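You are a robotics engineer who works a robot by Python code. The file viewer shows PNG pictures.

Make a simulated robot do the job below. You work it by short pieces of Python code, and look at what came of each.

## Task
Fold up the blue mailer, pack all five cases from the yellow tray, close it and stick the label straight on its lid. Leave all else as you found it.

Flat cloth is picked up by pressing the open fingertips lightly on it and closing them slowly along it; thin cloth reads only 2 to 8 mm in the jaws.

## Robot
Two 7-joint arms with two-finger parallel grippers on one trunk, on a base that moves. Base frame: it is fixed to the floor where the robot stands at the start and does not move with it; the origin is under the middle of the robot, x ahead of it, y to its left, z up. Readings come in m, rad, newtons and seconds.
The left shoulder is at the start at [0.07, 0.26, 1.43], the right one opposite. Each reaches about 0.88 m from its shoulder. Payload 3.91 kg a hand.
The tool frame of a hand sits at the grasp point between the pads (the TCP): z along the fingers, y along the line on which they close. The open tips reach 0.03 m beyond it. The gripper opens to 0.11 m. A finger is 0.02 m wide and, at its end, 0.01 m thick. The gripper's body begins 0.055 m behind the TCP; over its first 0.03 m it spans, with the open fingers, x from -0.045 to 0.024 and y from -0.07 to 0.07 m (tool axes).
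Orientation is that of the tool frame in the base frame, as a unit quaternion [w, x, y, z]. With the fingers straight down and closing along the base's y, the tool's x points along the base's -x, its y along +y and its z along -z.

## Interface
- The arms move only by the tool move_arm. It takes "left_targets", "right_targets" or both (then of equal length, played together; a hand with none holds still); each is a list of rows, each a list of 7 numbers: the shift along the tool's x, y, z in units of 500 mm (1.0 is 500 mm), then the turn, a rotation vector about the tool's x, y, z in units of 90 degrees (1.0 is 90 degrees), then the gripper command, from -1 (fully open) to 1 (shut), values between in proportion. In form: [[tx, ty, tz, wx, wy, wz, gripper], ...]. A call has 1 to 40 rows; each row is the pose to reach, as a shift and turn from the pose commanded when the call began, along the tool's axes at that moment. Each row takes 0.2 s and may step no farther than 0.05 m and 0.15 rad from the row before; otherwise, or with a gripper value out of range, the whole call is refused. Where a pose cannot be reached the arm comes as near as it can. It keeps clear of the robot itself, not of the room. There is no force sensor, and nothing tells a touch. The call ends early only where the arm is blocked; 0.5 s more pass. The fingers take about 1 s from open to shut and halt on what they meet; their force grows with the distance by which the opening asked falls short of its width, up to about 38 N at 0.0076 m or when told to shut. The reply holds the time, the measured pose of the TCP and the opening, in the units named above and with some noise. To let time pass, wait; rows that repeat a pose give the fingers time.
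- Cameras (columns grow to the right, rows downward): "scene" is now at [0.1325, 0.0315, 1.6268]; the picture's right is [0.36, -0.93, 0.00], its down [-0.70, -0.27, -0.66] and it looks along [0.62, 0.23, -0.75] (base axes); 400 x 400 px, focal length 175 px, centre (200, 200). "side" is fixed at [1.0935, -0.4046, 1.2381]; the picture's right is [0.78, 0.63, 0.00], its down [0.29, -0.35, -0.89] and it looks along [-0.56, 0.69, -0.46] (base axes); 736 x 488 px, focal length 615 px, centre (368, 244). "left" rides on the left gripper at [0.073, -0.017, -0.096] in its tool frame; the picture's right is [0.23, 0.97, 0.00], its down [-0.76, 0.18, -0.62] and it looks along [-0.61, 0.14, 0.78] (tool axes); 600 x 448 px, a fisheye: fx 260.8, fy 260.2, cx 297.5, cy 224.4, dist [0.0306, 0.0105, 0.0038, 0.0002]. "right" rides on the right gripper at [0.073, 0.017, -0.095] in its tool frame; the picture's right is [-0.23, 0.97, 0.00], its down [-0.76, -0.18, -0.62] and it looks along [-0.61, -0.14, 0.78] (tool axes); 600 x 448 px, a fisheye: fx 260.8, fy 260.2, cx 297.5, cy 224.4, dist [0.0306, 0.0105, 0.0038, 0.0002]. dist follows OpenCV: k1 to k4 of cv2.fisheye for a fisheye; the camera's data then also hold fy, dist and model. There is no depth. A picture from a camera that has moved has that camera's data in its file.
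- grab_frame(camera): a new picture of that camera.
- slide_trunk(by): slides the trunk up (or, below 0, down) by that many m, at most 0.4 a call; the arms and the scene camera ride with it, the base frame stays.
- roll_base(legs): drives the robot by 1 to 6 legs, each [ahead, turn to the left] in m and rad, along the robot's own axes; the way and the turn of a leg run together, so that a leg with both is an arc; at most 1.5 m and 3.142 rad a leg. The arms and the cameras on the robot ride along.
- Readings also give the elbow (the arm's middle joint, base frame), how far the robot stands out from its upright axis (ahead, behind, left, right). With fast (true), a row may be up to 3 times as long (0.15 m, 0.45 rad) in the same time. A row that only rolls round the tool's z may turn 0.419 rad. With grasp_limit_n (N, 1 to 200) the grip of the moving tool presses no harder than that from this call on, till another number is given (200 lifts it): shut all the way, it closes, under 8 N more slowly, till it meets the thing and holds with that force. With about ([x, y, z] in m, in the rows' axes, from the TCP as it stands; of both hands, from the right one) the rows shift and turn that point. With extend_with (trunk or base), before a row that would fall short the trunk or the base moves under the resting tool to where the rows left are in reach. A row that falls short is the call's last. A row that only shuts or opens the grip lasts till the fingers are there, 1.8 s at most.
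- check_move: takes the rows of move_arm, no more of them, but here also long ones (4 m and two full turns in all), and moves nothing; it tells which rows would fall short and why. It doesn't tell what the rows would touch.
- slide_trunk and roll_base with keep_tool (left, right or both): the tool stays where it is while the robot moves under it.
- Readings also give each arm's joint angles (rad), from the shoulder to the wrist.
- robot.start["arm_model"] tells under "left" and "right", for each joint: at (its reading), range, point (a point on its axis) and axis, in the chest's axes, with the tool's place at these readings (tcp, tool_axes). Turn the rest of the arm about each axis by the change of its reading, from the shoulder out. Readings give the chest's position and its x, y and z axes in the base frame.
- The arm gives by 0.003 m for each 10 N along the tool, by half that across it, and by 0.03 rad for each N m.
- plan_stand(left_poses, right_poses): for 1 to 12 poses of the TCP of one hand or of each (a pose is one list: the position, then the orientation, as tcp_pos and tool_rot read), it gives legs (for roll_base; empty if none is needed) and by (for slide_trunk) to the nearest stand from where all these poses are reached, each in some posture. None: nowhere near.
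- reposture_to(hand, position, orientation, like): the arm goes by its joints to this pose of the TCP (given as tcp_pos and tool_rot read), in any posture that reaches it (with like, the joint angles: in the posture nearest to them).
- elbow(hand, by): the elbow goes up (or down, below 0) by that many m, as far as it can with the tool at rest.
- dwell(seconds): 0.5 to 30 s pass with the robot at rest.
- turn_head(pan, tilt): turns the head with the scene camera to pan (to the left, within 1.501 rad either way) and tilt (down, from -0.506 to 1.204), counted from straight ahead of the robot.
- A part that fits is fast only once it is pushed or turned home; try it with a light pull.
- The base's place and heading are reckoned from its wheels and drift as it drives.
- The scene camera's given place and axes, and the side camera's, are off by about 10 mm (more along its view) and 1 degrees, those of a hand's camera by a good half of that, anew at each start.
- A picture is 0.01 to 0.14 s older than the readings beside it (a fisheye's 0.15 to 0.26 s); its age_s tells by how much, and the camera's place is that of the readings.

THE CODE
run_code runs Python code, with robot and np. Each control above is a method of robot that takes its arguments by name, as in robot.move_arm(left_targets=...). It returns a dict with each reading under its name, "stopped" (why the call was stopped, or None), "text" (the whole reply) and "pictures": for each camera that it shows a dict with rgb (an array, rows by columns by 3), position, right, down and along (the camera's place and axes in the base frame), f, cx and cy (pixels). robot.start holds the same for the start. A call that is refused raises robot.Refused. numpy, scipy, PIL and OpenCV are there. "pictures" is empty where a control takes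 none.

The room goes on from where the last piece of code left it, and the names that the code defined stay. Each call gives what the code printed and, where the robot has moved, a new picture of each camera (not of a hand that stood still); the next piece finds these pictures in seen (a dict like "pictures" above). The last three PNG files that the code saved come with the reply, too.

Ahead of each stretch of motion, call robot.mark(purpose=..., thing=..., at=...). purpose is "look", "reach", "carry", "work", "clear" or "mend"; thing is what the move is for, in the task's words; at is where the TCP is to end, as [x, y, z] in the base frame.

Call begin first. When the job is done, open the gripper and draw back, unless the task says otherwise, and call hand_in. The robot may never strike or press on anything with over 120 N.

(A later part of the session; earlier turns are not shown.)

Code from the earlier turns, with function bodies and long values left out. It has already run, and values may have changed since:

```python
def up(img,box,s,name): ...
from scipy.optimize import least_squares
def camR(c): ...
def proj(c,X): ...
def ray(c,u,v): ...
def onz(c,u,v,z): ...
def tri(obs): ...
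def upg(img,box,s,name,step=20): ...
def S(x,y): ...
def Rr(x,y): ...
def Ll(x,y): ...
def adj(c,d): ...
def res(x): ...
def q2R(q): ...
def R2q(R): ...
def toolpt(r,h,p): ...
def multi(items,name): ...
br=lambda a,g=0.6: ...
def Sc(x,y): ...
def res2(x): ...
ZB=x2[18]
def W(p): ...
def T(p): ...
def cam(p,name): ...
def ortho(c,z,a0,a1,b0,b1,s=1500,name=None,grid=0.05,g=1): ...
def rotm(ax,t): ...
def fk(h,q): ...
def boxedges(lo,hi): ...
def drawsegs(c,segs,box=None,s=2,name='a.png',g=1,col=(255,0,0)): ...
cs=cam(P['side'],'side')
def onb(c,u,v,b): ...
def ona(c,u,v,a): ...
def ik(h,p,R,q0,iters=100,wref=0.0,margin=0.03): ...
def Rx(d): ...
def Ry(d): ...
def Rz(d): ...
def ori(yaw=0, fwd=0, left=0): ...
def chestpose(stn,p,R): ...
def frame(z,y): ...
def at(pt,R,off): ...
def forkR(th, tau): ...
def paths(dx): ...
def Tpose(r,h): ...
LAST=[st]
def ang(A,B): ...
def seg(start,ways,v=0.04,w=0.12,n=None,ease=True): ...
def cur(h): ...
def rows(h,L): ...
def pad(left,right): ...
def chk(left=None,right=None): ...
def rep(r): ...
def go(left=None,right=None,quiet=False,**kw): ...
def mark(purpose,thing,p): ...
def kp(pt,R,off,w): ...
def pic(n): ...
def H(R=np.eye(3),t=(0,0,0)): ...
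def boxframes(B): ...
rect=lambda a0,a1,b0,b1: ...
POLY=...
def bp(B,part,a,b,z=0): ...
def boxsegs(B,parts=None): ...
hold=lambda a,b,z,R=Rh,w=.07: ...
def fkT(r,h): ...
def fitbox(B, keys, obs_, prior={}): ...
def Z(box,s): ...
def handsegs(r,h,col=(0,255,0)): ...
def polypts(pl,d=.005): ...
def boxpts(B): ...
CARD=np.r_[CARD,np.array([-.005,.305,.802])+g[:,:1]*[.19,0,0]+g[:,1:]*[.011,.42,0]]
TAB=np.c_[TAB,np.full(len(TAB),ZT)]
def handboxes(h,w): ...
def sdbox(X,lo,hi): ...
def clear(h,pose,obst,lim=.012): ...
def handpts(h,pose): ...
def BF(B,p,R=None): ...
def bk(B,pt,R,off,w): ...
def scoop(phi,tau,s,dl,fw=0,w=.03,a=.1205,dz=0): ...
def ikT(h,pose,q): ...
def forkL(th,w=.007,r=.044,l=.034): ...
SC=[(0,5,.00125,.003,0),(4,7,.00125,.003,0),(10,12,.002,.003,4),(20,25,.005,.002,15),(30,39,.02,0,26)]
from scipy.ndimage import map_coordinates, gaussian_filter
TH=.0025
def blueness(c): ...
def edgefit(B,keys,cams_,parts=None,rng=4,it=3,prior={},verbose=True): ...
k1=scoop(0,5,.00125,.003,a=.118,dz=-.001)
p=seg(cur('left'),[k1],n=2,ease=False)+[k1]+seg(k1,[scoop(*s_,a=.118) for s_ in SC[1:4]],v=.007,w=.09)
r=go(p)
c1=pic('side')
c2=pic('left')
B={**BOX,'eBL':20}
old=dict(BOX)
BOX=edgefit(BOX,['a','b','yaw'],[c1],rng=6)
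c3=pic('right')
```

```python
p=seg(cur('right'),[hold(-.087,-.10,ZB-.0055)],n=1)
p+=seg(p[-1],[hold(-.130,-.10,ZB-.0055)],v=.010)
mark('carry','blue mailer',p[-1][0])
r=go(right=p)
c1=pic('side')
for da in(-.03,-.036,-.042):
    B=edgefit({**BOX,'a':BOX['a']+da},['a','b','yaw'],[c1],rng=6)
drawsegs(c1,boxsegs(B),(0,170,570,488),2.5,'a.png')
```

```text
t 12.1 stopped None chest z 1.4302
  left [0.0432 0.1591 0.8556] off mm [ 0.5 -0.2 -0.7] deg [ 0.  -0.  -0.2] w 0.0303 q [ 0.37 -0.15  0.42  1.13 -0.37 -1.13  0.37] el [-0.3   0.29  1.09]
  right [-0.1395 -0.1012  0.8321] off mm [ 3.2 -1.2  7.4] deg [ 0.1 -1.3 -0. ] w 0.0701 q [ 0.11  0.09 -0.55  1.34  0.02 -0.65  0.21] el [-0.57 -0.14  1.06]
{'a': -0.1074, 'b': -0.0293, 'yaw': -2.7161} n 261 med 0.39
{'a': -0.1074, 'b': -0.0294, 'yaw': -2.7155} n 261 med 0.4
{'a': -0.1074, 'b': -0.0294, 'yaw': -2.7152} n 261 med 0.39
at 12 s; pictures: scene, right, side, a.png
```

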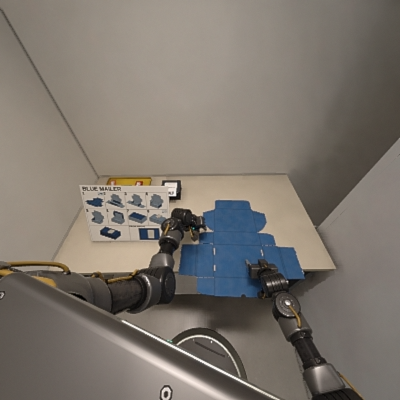

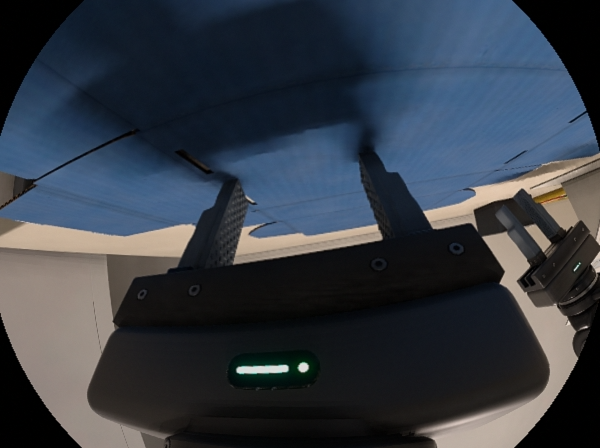

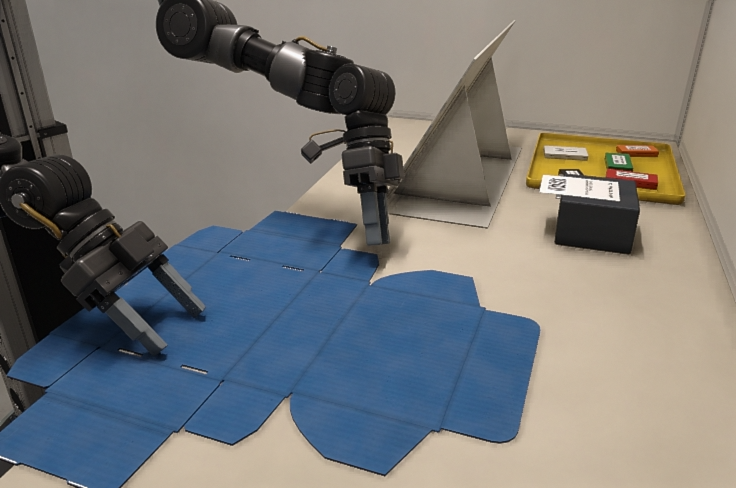

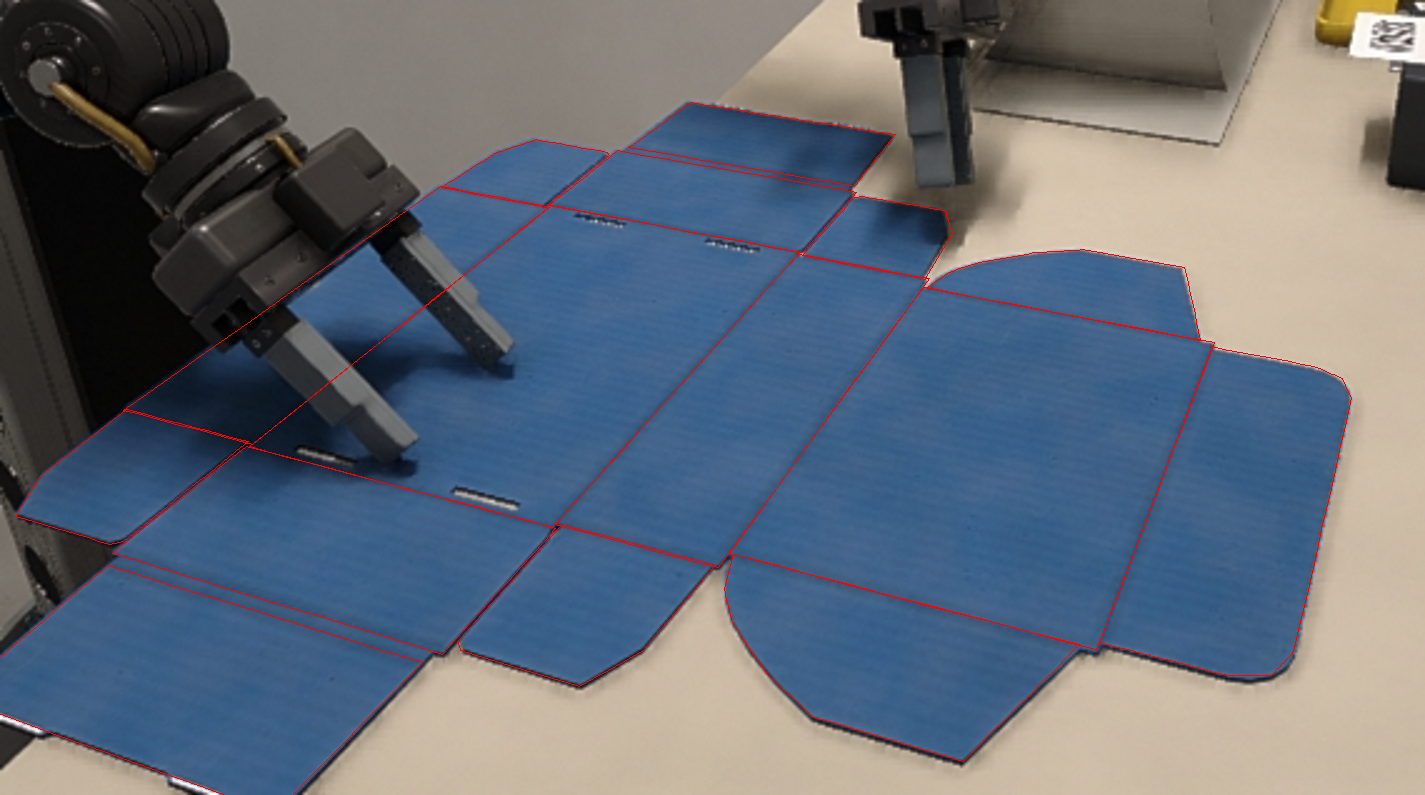

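```python
BOX=B; BOX['pitch']=0; ZT=0.80; BOX['z']=0.8025; TAB[:,2]=ZT
_bf=boxframes
def boxframes(B):
    f=_bf(B)
    if B.get('pitch',0):
        e=np.array([-.1525,0,ZT]);Q=Ry(-B['pitch']);M=H(Q,e-Q@e);f={k:M@v for k,v in f.items()}
    return f
def forkL(th,w=.007,r=.044,l=.034,keep=.0035):
    za=np.interp(th,[0,70],[.30,.24]); zh=np.array([za,-.773*np.sqrt(1-za**2),-.635*np.sqrt(1-za**2)])
    nb=Ry(-th)@[0,0,1.]
    zz=zh; ph=np.arctan((zh@nb)/zh[1])
    if ph<0: zz=zh-nb*(zh@nb); ph=0
    n=Ry(-th)@np.array([0,-np.sin(ph),np.cos(ph)])
    R=frame(zz,-n); r=r+np.interp(th,[0,60],[.008,0])
    p=np.array([.0815,0,-.00125])+Ry(-th)@np.array([r,.1225+l*np.cos(ph),l*np.sin(ph)])
    return bk(BOX,p,R,[0,w/2-keep,.03],w),np.degrees(ph)
kin,_=forkL(0,w=.06)
def sh(k,d,w=None): return (k[0]+np.array(d,float),k[1],k[2] if w is None else w)
ent=[sh(kin,[0,.075,.03]),sh(kin,[0,.066,-.004]),sh(kin,[0,.045,-.008]),sh(kin,[0,.02,-.006]),kin]
for Bt in({**BOX,'pitch':14,'B':-10,'lid':-8},{**BOX,'pitch':14}):
  o=boxpts(Bt);print(bp(Bt,'eBL',.045,.07))
  for k in ent: print(clear('left',k,{**o,'tab':TAB},.008),clear('left',k,{'card':CARD},.04))
for th in(0,20,40,60,80,90,100,110,120,130):
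    k,ph=forkL(th);B={**BOX,'B':th,'eBL':ph};oo=boxpts(B);del oo['eBL']
    print(th,round(ph),'eartip %.3f'%(bp(B,'eBL',.005,.0775)[2]-BOX['z']),clear('left',k,{**oo,'tab':TAB},.015),clear('left',k,{'card':CARD},.04))
print(cur('left')[0],ent[0][0])
```

```text
[0.0233 0.157  0.8384]
[] ['card:body 20', 'card:motor 33', 'card:body2 21', 'card:neck 25', 'card:wrist 30']
['tab:f+ 7'] ['card:body 22', 'card:motor 31', 'card:body2 12', 'card:neck 14', 'card:wrist 14']
['tab:f+ 4'] ['card:body2 26', 'card:neck 24', 'card:wrist 10']
['eBL:f+ 6', 'eBL:F+ -1', 'tab:f+ 5'] ['card:neck 40', 'card:wrist 19']
['eBL:f+ 0', 'eBL:F+ -7'] ['card:wrist 32']
[0.0221 0.1569 0.8461]
[] ['card:body 20', 'card:motor 33', 'card:body2 21', 'card:neck 25', 'card:wrist 30']
['tab:f+ 7'] ['card:body 22', 'card:motor 31', 'card:body2 12', 'card:neck 14', 'card:wrist 14']
['tab:f+ 4'] ['card:body2 26', 'card:neck 24', 'card:wrist 10']
['eBL:F+ 3', 'tab:f+ 5'] ['card:neck 40', 'card:wrist 19']
['eBL:F+ -7'] ['card:wrist 32']
0 39 eartip 0.049 ['tab:f+ 11'] ['card:neck 35', 'card:wrist 14']
20 42 eartip 0.051 [] ['card:wrist 31']
40 41 eartip 0.042 [] []
60 35 eartip 0.027 [] []
80 25 eartip 0.011 [] []
90 18 eartip 0.005 [] []
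100 10 eartip 0.003 [] []
110 1 eartip 0.004 ['wL:motor 14'] []
120 0 eartip 0.004 ['wL:motor 14'] []
130 0 eartip 0.004 ['tab:cam 8'] []
[0.0427 0.1593 0.8563] [0.0243 0.1936 0.8915]
at 12 s; pictures: none, as the robot has not moved
```

```python
def forkL(th,w=.007,r=.044,l=.034,keep=.0035):
    za=np.interp(th,[0,70],[.42,.24]); zh=np.array([za,-.773*np.sqrt(1-za**2),-.635*np.sqrt(1-za**2)])
    nb=Ry(-th)@[0,0,1.]
    zz=zh; ph=np.arctan((zh@nb)/zh[1])
    if ph<0: zz=zh-nb*(zh@nb); ph=0
    n=Ry(-th)@np.array([0,-np.sin(ph),np.cos(ph)])
    R=frame(zz,-n); r=r+np.interp(th,[0,60],[.014,0])
    p=np.array([.0815,0,-.00125])+Ry(-th)@np.array([r,.1225+l*np.cos(ph),l*np.sin(ph)])
    return bk(BOX,p,R,[0,w/2-keep,.03],w),np.degrees(ph)
kin,_=forkL(0,w=.06)
pre=sh(kin,[0,.042,-.004])
Bt={**BOX,'pitch':14,'B':-10,'lid':-8}
for k in(pre,kin): print(clear('left',k,{**boxpts(Bt),'tab':TAB},.008),clear('left',k,{'card':CARD},.04))
up_=(pre[0]-.035*pre[1][:,2],pre[1],.06)
pl=seg(cur('left'),[up_],v=.025)
pr=seg(cur('right'),[hold(-.140,-.10,.811),hold(-.170,-.10,.812),hold(-.181,-.10,.806)],v=.02)
pr+=seg(pr[-1],[hold(-.181,-.10,.7945)],v=.004)
for k in pl: print(clear('left',k,{**boxpts(BOX),'card':CARD},.02),end=' ')
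print(clear('left',up_,boxpts(Bt)),clear('left',up_,boxpts({**BOX,'pitch':20})),len(pl),len(pr))
c=chk(pl,pr)
if c.get('every row is in reach') is not None or 'every row' in c['text']:
    mark('work','blue mailer',pr[-1][0]); r=go(pl,pr)
    c1=pic('side'); drawsegs(c1,boxsegs(Bt),(0,130,570,488),2.5,'a.png')
```

```text
['tab:f+ 6'] ['card:body2 36', 'card:neck 37', 'card:wrist 27']
['eBL:f+ 0', 'eBL:F+ -7'] []
['eBL:f+ 19'] [] [] [] [] [] ['iL:body 10'] 5 9
check: every row is in reach
t 14.4 stopped None chest z 1.4304
  left [0.0131 0.1843 0.8769] off mm [-0.  -0.3  0.1] deg [ 0.2  0.1 -0. ] w 0.0604 q [ 0.34 -0.19  0.95  1.14 -1.1  -0.92  0.61] el [-0.32  0.29  1.08]
  right [-0.1929 -0.1012  0.826 ] off mm [ 0.8 -1.2  2.5] deg [-0.  -0.6 -0.1] w 0.07 q [-0.01  0.16 -0.55  1.47  0.04 -0.65  0.2 ] el [-0.61 -0.14  1.05]
at 14 s; pictures: scene, right, left, side, a.png
```

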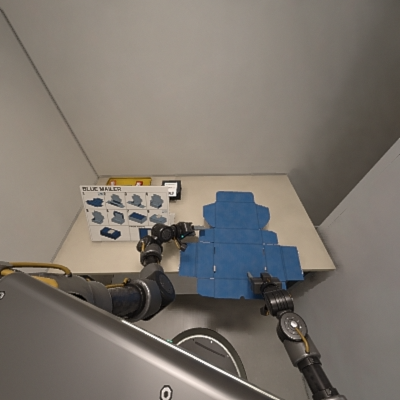

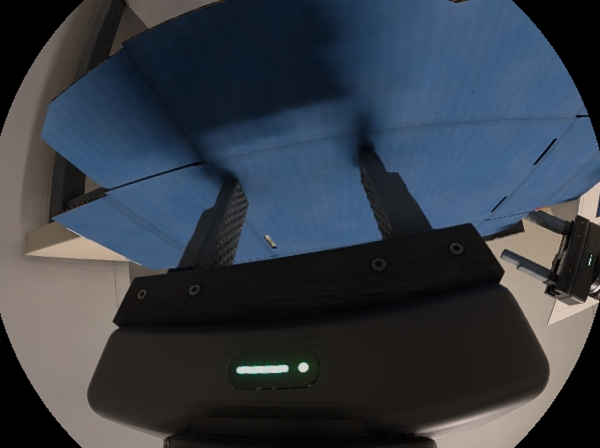

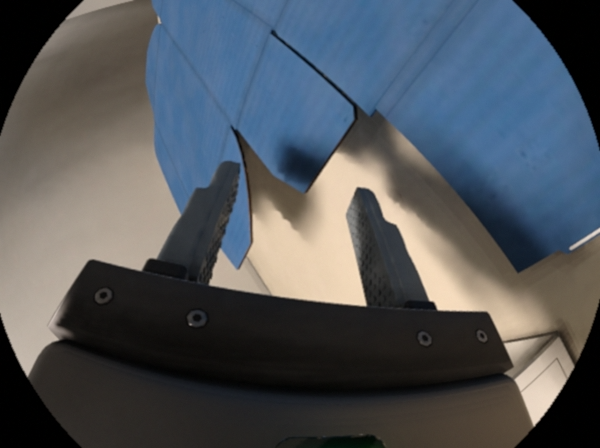

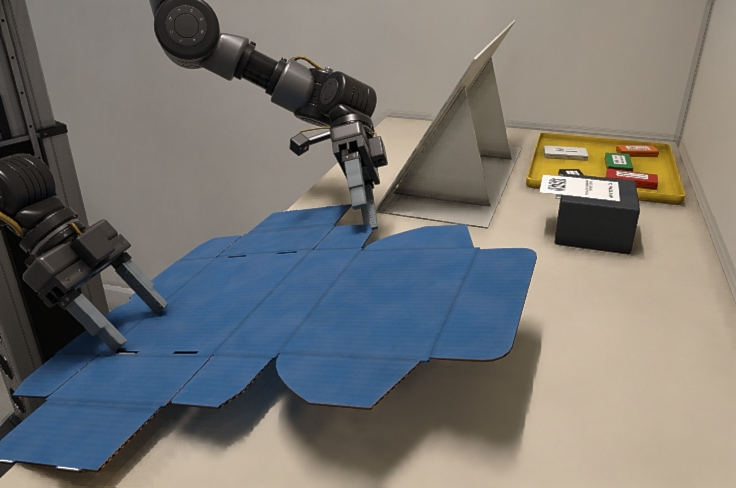

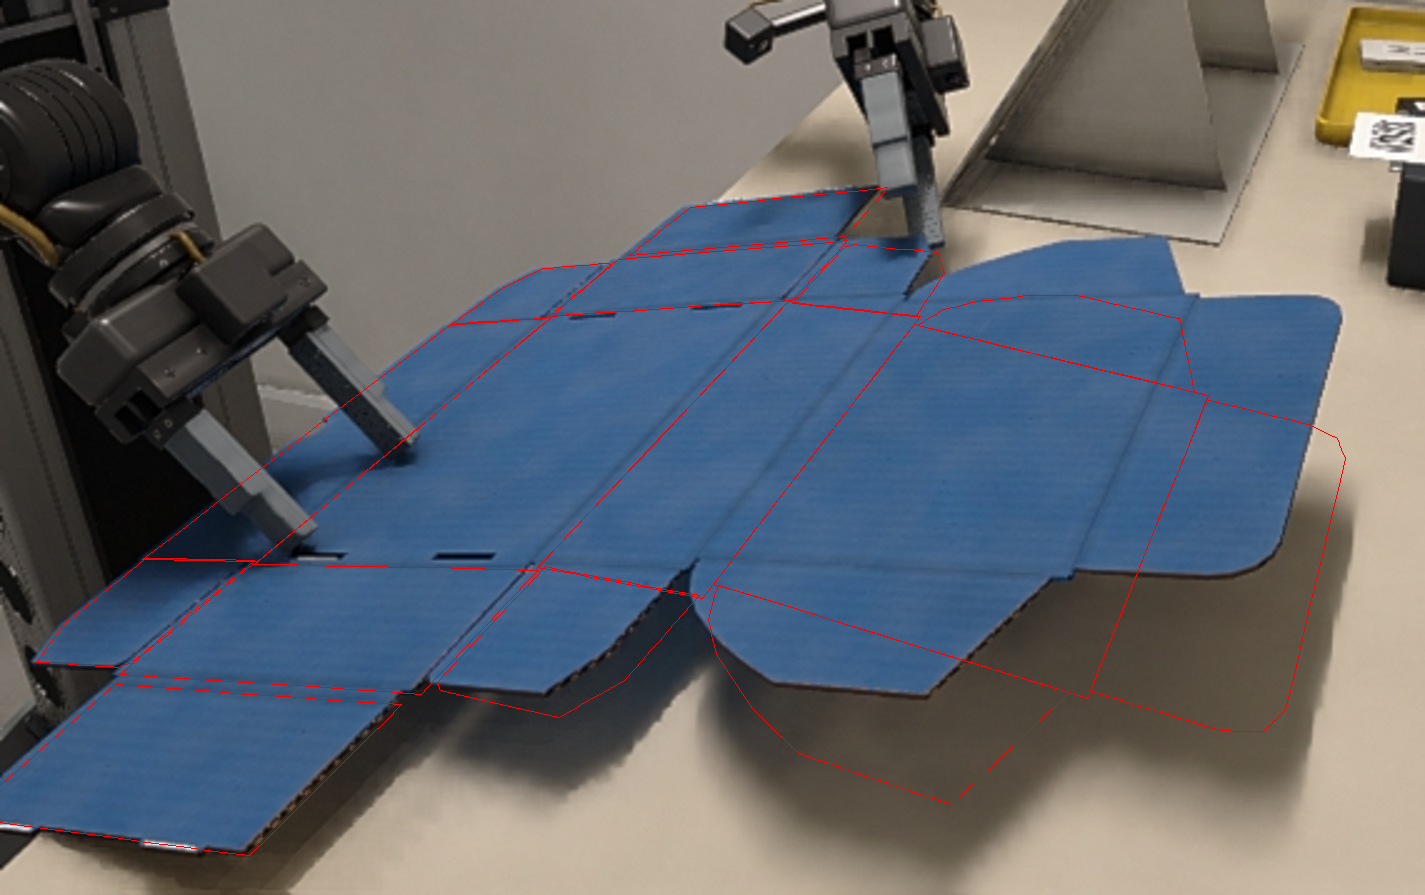

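```python
c2=pic('left')
z=Z((0,130),2.5)
Bt=fitbox({**BOX,'pitch':14},['a','b','yaw','pitch','B','lid'],[(c1,'eFR',-.06,-.0775,*z(33,660)),(c1,'iR',.075,-.076,*z(247,850)),(c1,'eBR',.06,-.0775,*z(546,690)),(c1,'wR',.128,-.069,*z(930,692)),(c1,'wR',.07,-.069,*z(775,680)),(c1,'wL',.128,.069,*z(1168,238)),(c1,'iL',.075,.076,*z(880,187)),(c1,'iL',-.075,.076,*z(688,206)),(c1,'lid',.158,.114,*z(1198,293)),(c1,'lid',.158,-.114,*z(1074,576))])
Bt=edgefit(Bt,['a','b','yaw','pitch','B','lid'],[c1])
drawsegs(c2,boxsegs(Bt),(120,0,480,280),3.5,'a.png',.7)
flat={**Bt,'pitch':0,'B':0,'lid':0}; BOX=dict(flat)
dcr=bp(Bt,'floor',.0815,.12)-bp(flat,'floor',.0815,.12); tha=Bt['pitch']+Bt['B']
kf,ph=forkL(tha,w=.003,keep=.0015); kf=sh(kf,dcr); print(dcr,tha,ph)
R=kf[1]
K1=kp(bp(Bt,'eBL',.055,.036,.007),R,[0,-.0225,.03],.045)
K0=(K1[0]-.04*R[:,2],R,.05)
o=boxpts(Bt)
for k in(cur('left'),K0,K1): print(k[0],clear('left',k,{**o,'tab':TAB},.012),clear('left',k,{'card':CARD},.04))
print(kf[0],clear('left',kf,boxpts({**Bt,'eBL':ph}),.012))
```

```text
{'a': -0.1118, 'b': -0.0273, 'yaw': -2.6028, 'pitch': 14.0752, 'B': -0.1046, 'lid': -2.6946} res [ 0.1 -0.1 -0.6  0.  -0.   0.2 -0.   0.2  1.3 -0.7  0.6 -0.   0.6  0.1 -0.9  0.4  0.3  0.8 -1.1 -0.5]
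{'a': -0.1118, 'b': -0.0265, 'yaw': -2.1702, 'pitch': 14.4858, 'B': -1.9402, 'lid': -1.0921} n 171 med 0.14
[-0.0047  0.      0.0316] 12.545610951637869 42.61606543173403
[0.0131 0.1847 0.8768] [] ['card:body 35', 'card:body2 35']
[0.002  0.1926 0.878 ] [] ['card:body 33', 'card:body2 35']
[0.0164 0.1636 0.8546] ['eBL:f+ 11', 'eBL:f- 7', 'eBL:F+ 11', 'tab:f+ 10'] ['card:body2 35', 'card:neck 40', 'card:wrist 30']
[0.0085 0.1378 0.8848] ['eBL:f+ 2', 'eBL:f- 1', 'eBL:F+ 2', 'eBL:F- 1']
at 14 s; pictures: a.png
```

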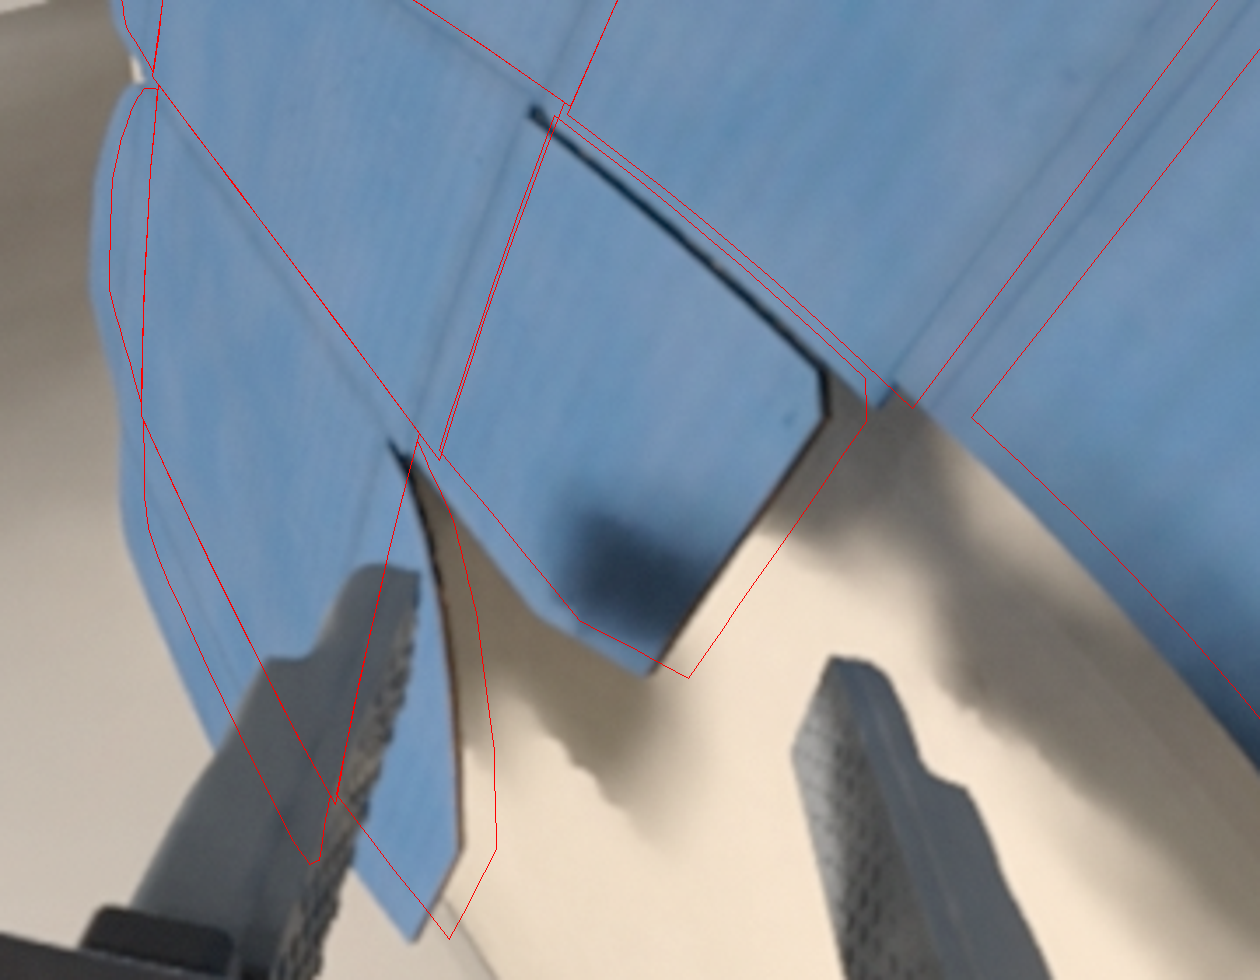

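```python
zl=Z((120,0),3.5)
ol=[(c2,'eBL',.06,.0775,*zl(648,677)),(c2,'eBL',.007,.0775,*zl(826,415)),(c2,'eBL',.0015,0,*zl(533,110)),(c2,'wL',.128,.069,*zl(415,941)),(c2,'wL',.07,.069,*zl(461,848)),(c2,'sL',.083,.0785,*zl(877,408)),(c2,'wL',0,0,*zl(391,443))]
os_=[(c1,'eFR',-.06,-.0775,*z(33,660)),(c1,'iR',.075,-.076,*z(247,850)),(c1,'eBR',.06,-.0775,*z(546,690)),(c1,'wR',.128,-.069,*z(930,692)),(c1,'wR',.07,-.069,*z(775,680)),(c1,'wL',.128,.069,*z(1168,238)),(c1,'iL',.075,.076,*z(880,187)),(c1,'iL',-.075,.076,*z(688,206)),(c1,'lid',.158,.114,*z(1198,293)),(c1,'lid',.158,-.114,*z(1074,576))]
B2=fitbox(Bt,['a','b','z','yaw','pitch','B','lid'],ol+os_)
for k in range(3):
    c=pic('left'); print(T(c['position']))
print(T(c2['position']))
drawsegs(c,boxsegs(B2)+handsegs(LAST[0],'left'),(120,0,480,280),3.5,'a.png',.7)
drawsegs(pic('side'),boxsegs(B2)+handsegs(LAST[0],'left'),(200,130,550,350),4,'b.png',.7)
```

```text
{'a': -0.1099, 'b': -0.03, 'z': 0.8037, 'yaw': -2.582, 'pitch': 14.2333, 'B': 1.1343, 'lid': -4.1919} res [-0.  -0.3  0.3  1.7  0.7  1.   3.4 -2.1  2.1 -0.9 -1.5  0.2 -0.7 -2.7 -1.1  0.9 -1.8  1.2 -0.8 -0.5  0.2 -0.7  1.  -1.7  1.1 -1.6  0.8 -0.3 -0.9
  0.3  1.  -0.7 -0.5 -1.7]
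[-0.0845  0.2194  0.9221]
[-0.0845  0.2194  0.9221]
[-0.0845  0.2194  0.9221]
[-0.0845  0.2194  0.9221]
at 14 s; pictures: a.png, b.png
```

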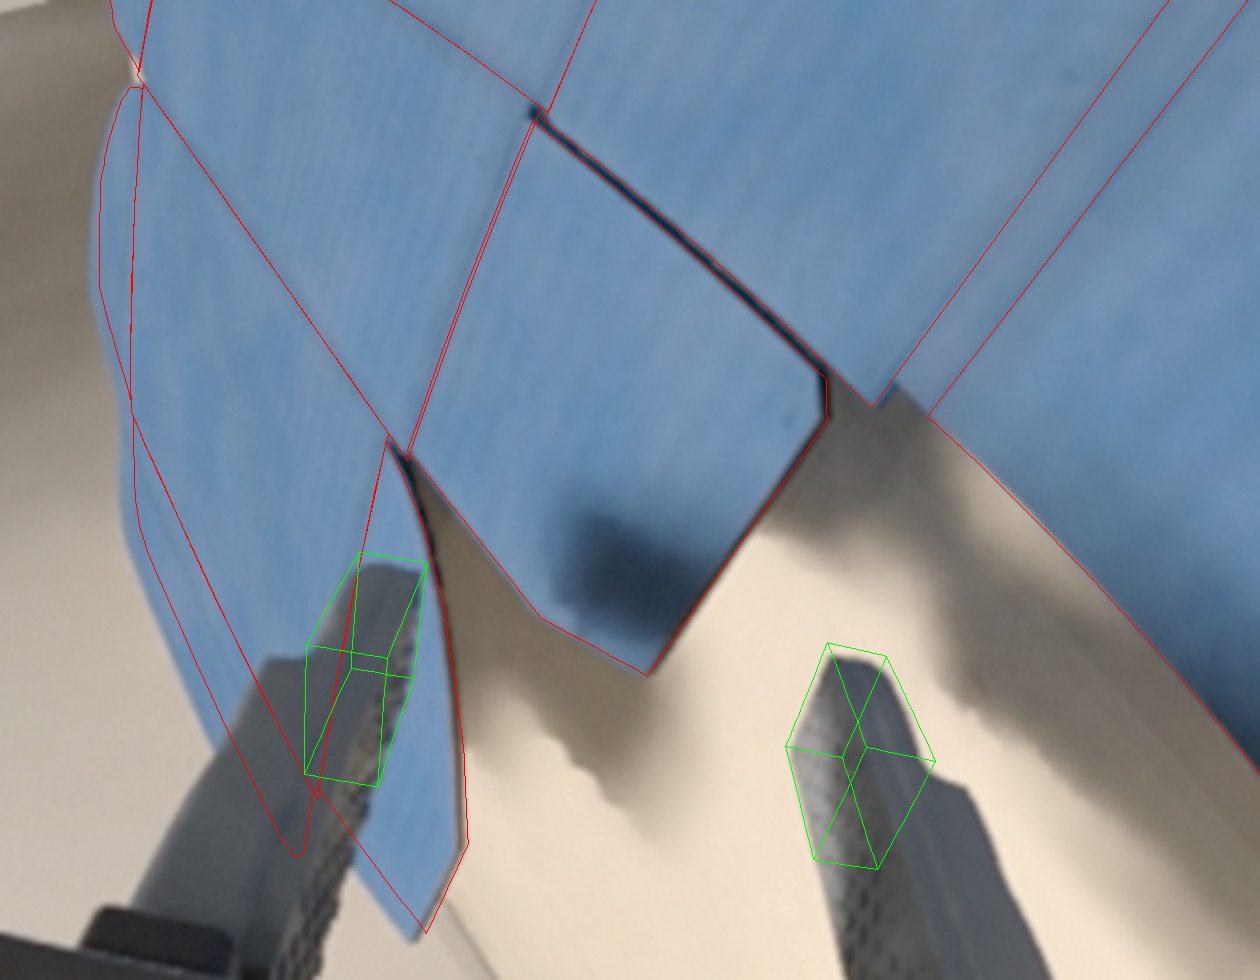

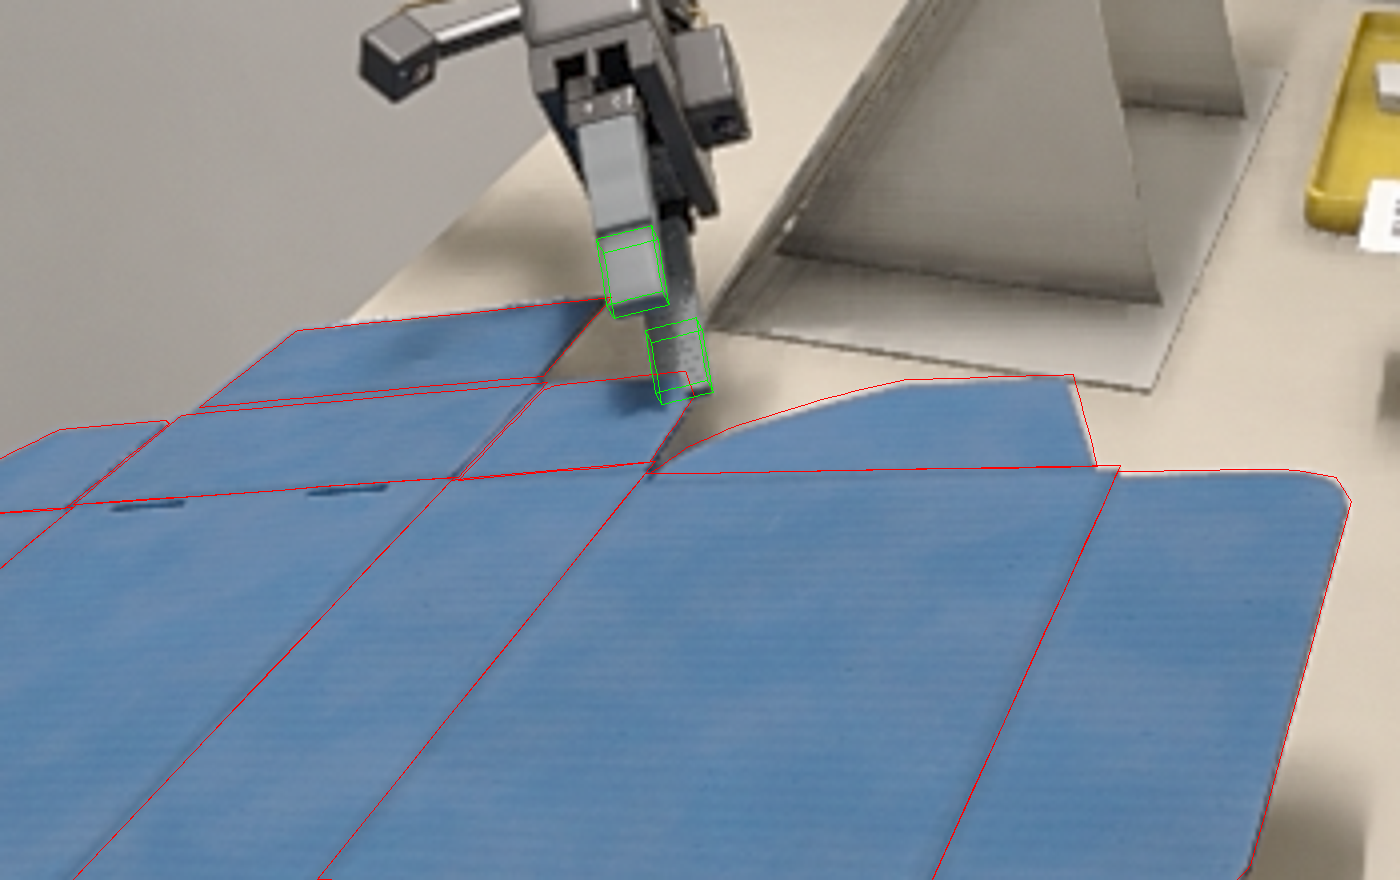

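```python
Bt=B2; BOX={**Bt,'pitch':0,'B':0,'lid':0,'z':.8032}
dcr=bp(Bt,'floor',.0815,.12)-bp(BOX,'floor',.0815,.12); tha=Bt['pitch']
kf,ph=forkL(tha,w=.003,keep=.0015); kf=sh(kf,dcr); R=kf[1]
K1=kp(bp(Bt,'eBL',.053,.036,.006),R,[0,-.0225,.03],.045)
p=seg(cur('left'),[K1],v=.015)
mid=((K1[0]+kf[0])/2,R,.022)
p2=seg(K1,[kf],n=6,ease=False)
# the fingers answer late: order each opening one row ahead
p2=[(k[0],k[1],p2[min(i+1,5)][2]) for i,k in enumerate(p2)]
mark('reach','blue mailer',kf[0]); r=go(p+p2)
c1=pic('side');c2=pic('left');B={**Bt,'eBL':ph}
drawsegs(c2,boxsegs(B),(100,0,460,280),3.5,'a.png',.7)
drawsegs(c1,boxsegs(B)+handsegs(r,'left'),(0,130,570,488),2.5,'b.png',.8)
```

```text
t 16.9 stopped None chest z 1.4311
  left [0.0098 0.135  0.8875] off mm [-0.2  1.7 -0.1] deg [ 0.5 -0.2  0.3] w 0.0037 q [ 0.3  -0.2   0.71  1.17 -0.99 -0.85  0.53] el [-0.33  0.3   1.08]
  right [-0.194  -0.0999  0.8254] off mm [-0.3  0.1  1.9] deg [ 0.  -0.2 -0.4] w 0.0698 q [-0.01  0.16 -0.55  1.47  0.04 -0.66  0.2 ] el [-0.62 -0.14  1.05]
at 17 s; pictures: scene, left, side, a.png, b.png
```

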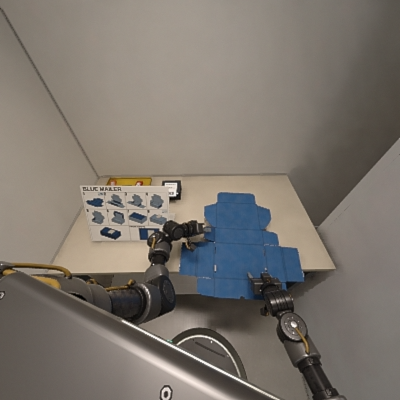

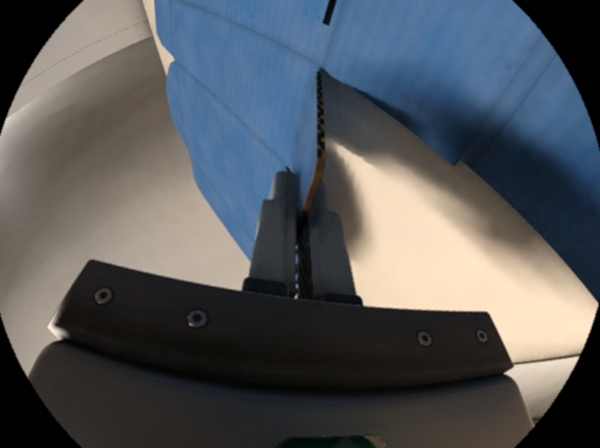

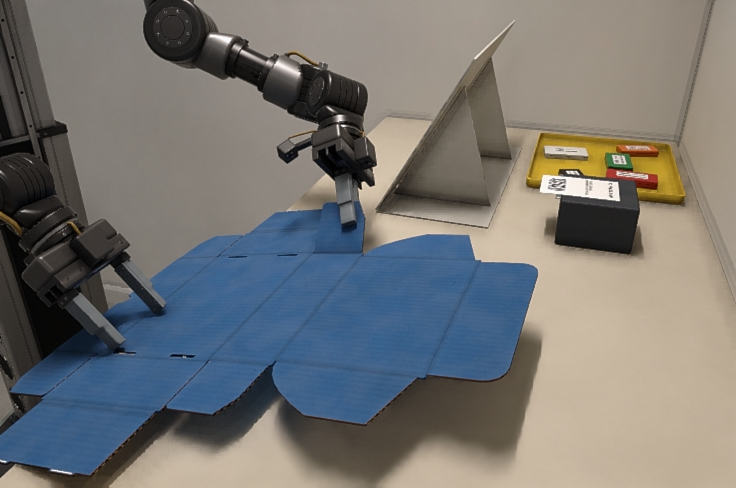

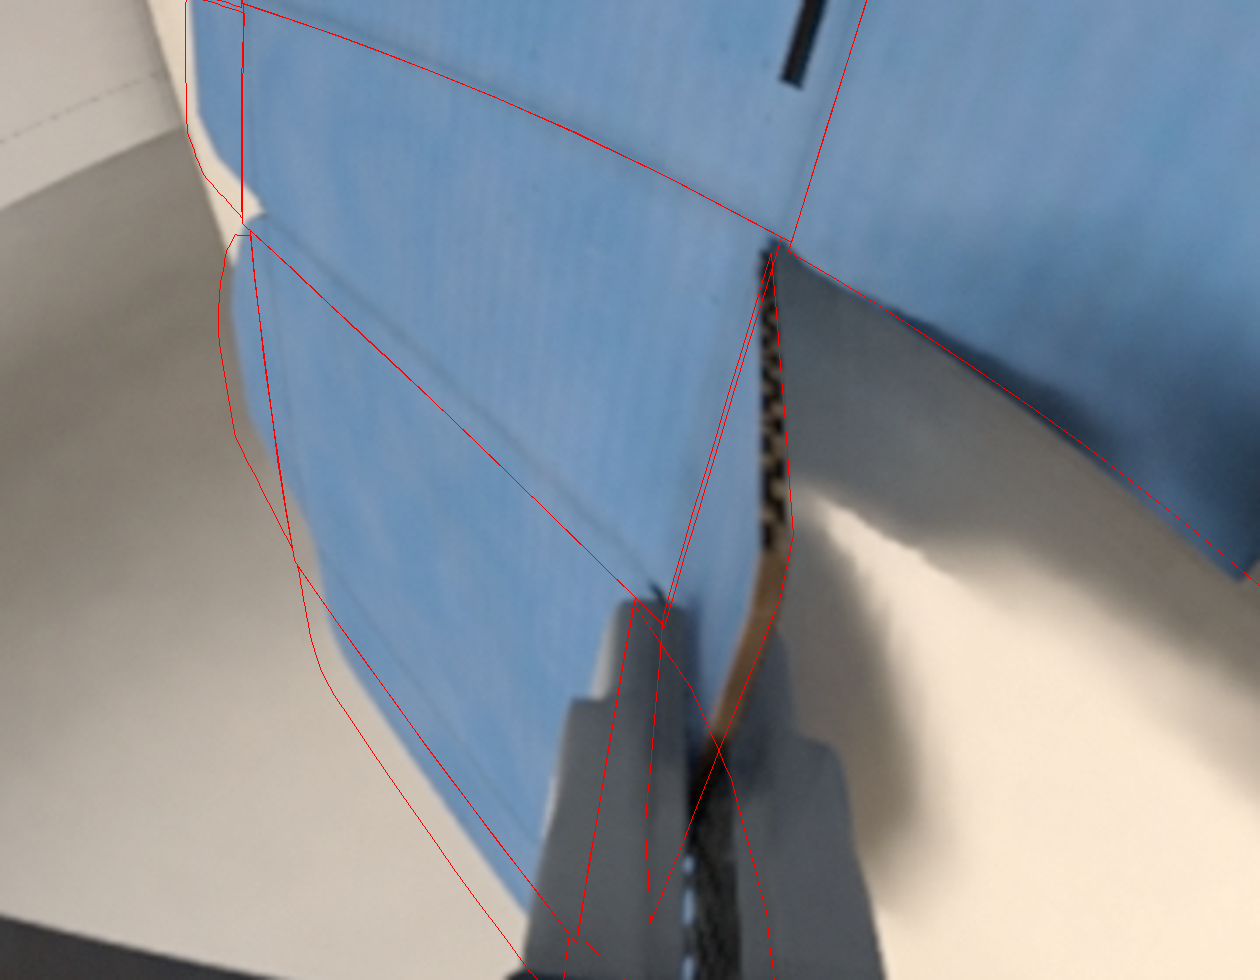

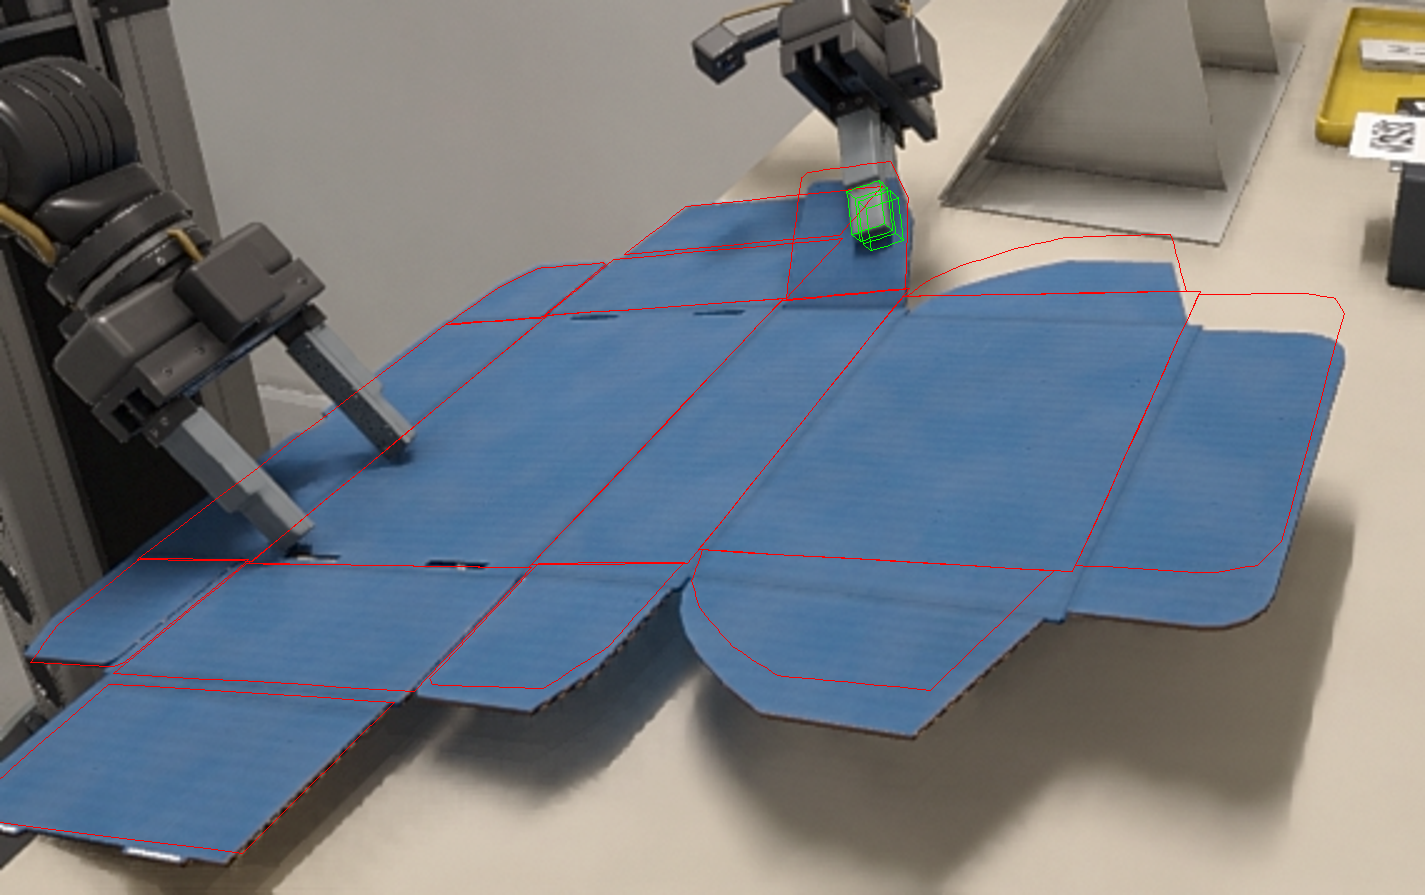

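```python
TH=.003
B=edgefit({**Bt,'b':Bt['b']-.005,'pitch':13.5,'B':-2,'lid':-2,'eBL':40},['a','b','yaw','pitch','B','lid'],[c1],rng=9,it=4)
BOX={**B,'pitch':0,'B':0,'lid':0,'z':.8032}
kf2,ph=forkL(18,w=.003,keep=.0015)
Rh=ori(BOX['yaw'],44,0)
def holdR(a,b,z,w=.07): return kp([*BF(BOX,[a,b,0])[:2],z],Rh,[.01,0,.03],w)
kh=holdR(.010,-.045,.803-.009)
for th in(110,120,130): print(th,clear('right',sh(kh,[0,0,.009]),{k:v for k,v in boxpts({**BOX,'B':th}).items() if k in('B','lid','tuck','wR')},.02))
pl=seg(cur('left'),[kf2],n=5)
pr=seg(cur('right'),[sh(cur('right'),[.008,0,.025]),sh(kh,[-.015,0,.03]),sh(kh,[0,0,.016])],n=7)
pr+=seg(pr[-1],[kh],n=2,ease=False)
mark('work','blue mailer',kf2[0]); r=go(pl,pr)
c1=pic('side');c2=pic('left')
B=edgefit({**BOX,'B':15,'eBL':ph},['a','b','yaw','B','lid'],[c1],rng=9,it=4)
drawsegs(c2,boxsegs(B),(100,0,460,280),3.5,'a.png',.7)
drawsegs(c1,boxsegs(B)+handsegs(r,'left'),(0,130,570,488),2.5,'b.png',.8)
```

```text
{'a': -0.1116, 'b': -0.0342, 'yaw': -3.5455, 'pitch': 13.1763, 'B': -1.3199, 'lid': -2.998} n 196 med 0.34
110 []
120 []
130 ['lid:motor 7', 'lid:neck 15', 'lid:wrist 2', 'tuck:neck 18', 'tuck:wrist 3', 'wR:wrist 7']
t 19.2 stopped None chest z 1.4293
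  left [0.0116 0.1275 0.8581] off mm [-1.3  0.3 -0.3] deg [ 0.1 -0.3  0.4] w 0.0051 q [ 0.32 -0.15  0.66  0.99 -0.9  -0.74  0.39] el [-0.31  0.31  1.08]
  right [-0.1186 -0.0813  0.8323] off mm [-0.6 -1.   9.8] deg [-1.  -1.  -0.2] w 0.0699 q [ 0.15  0.03 -0.57  1.25  0.09 -0.59  0.22] el [-0.55 -0.12  1.06]
{'a': -0.1191, 'b': -0.0349, 'yaw': -3.3778, 'B': 7.9361, 'lid': -2.2216} n 190 med 0.91
at 19 s; pictures: scene, right, left, side, a.png, b.png
```

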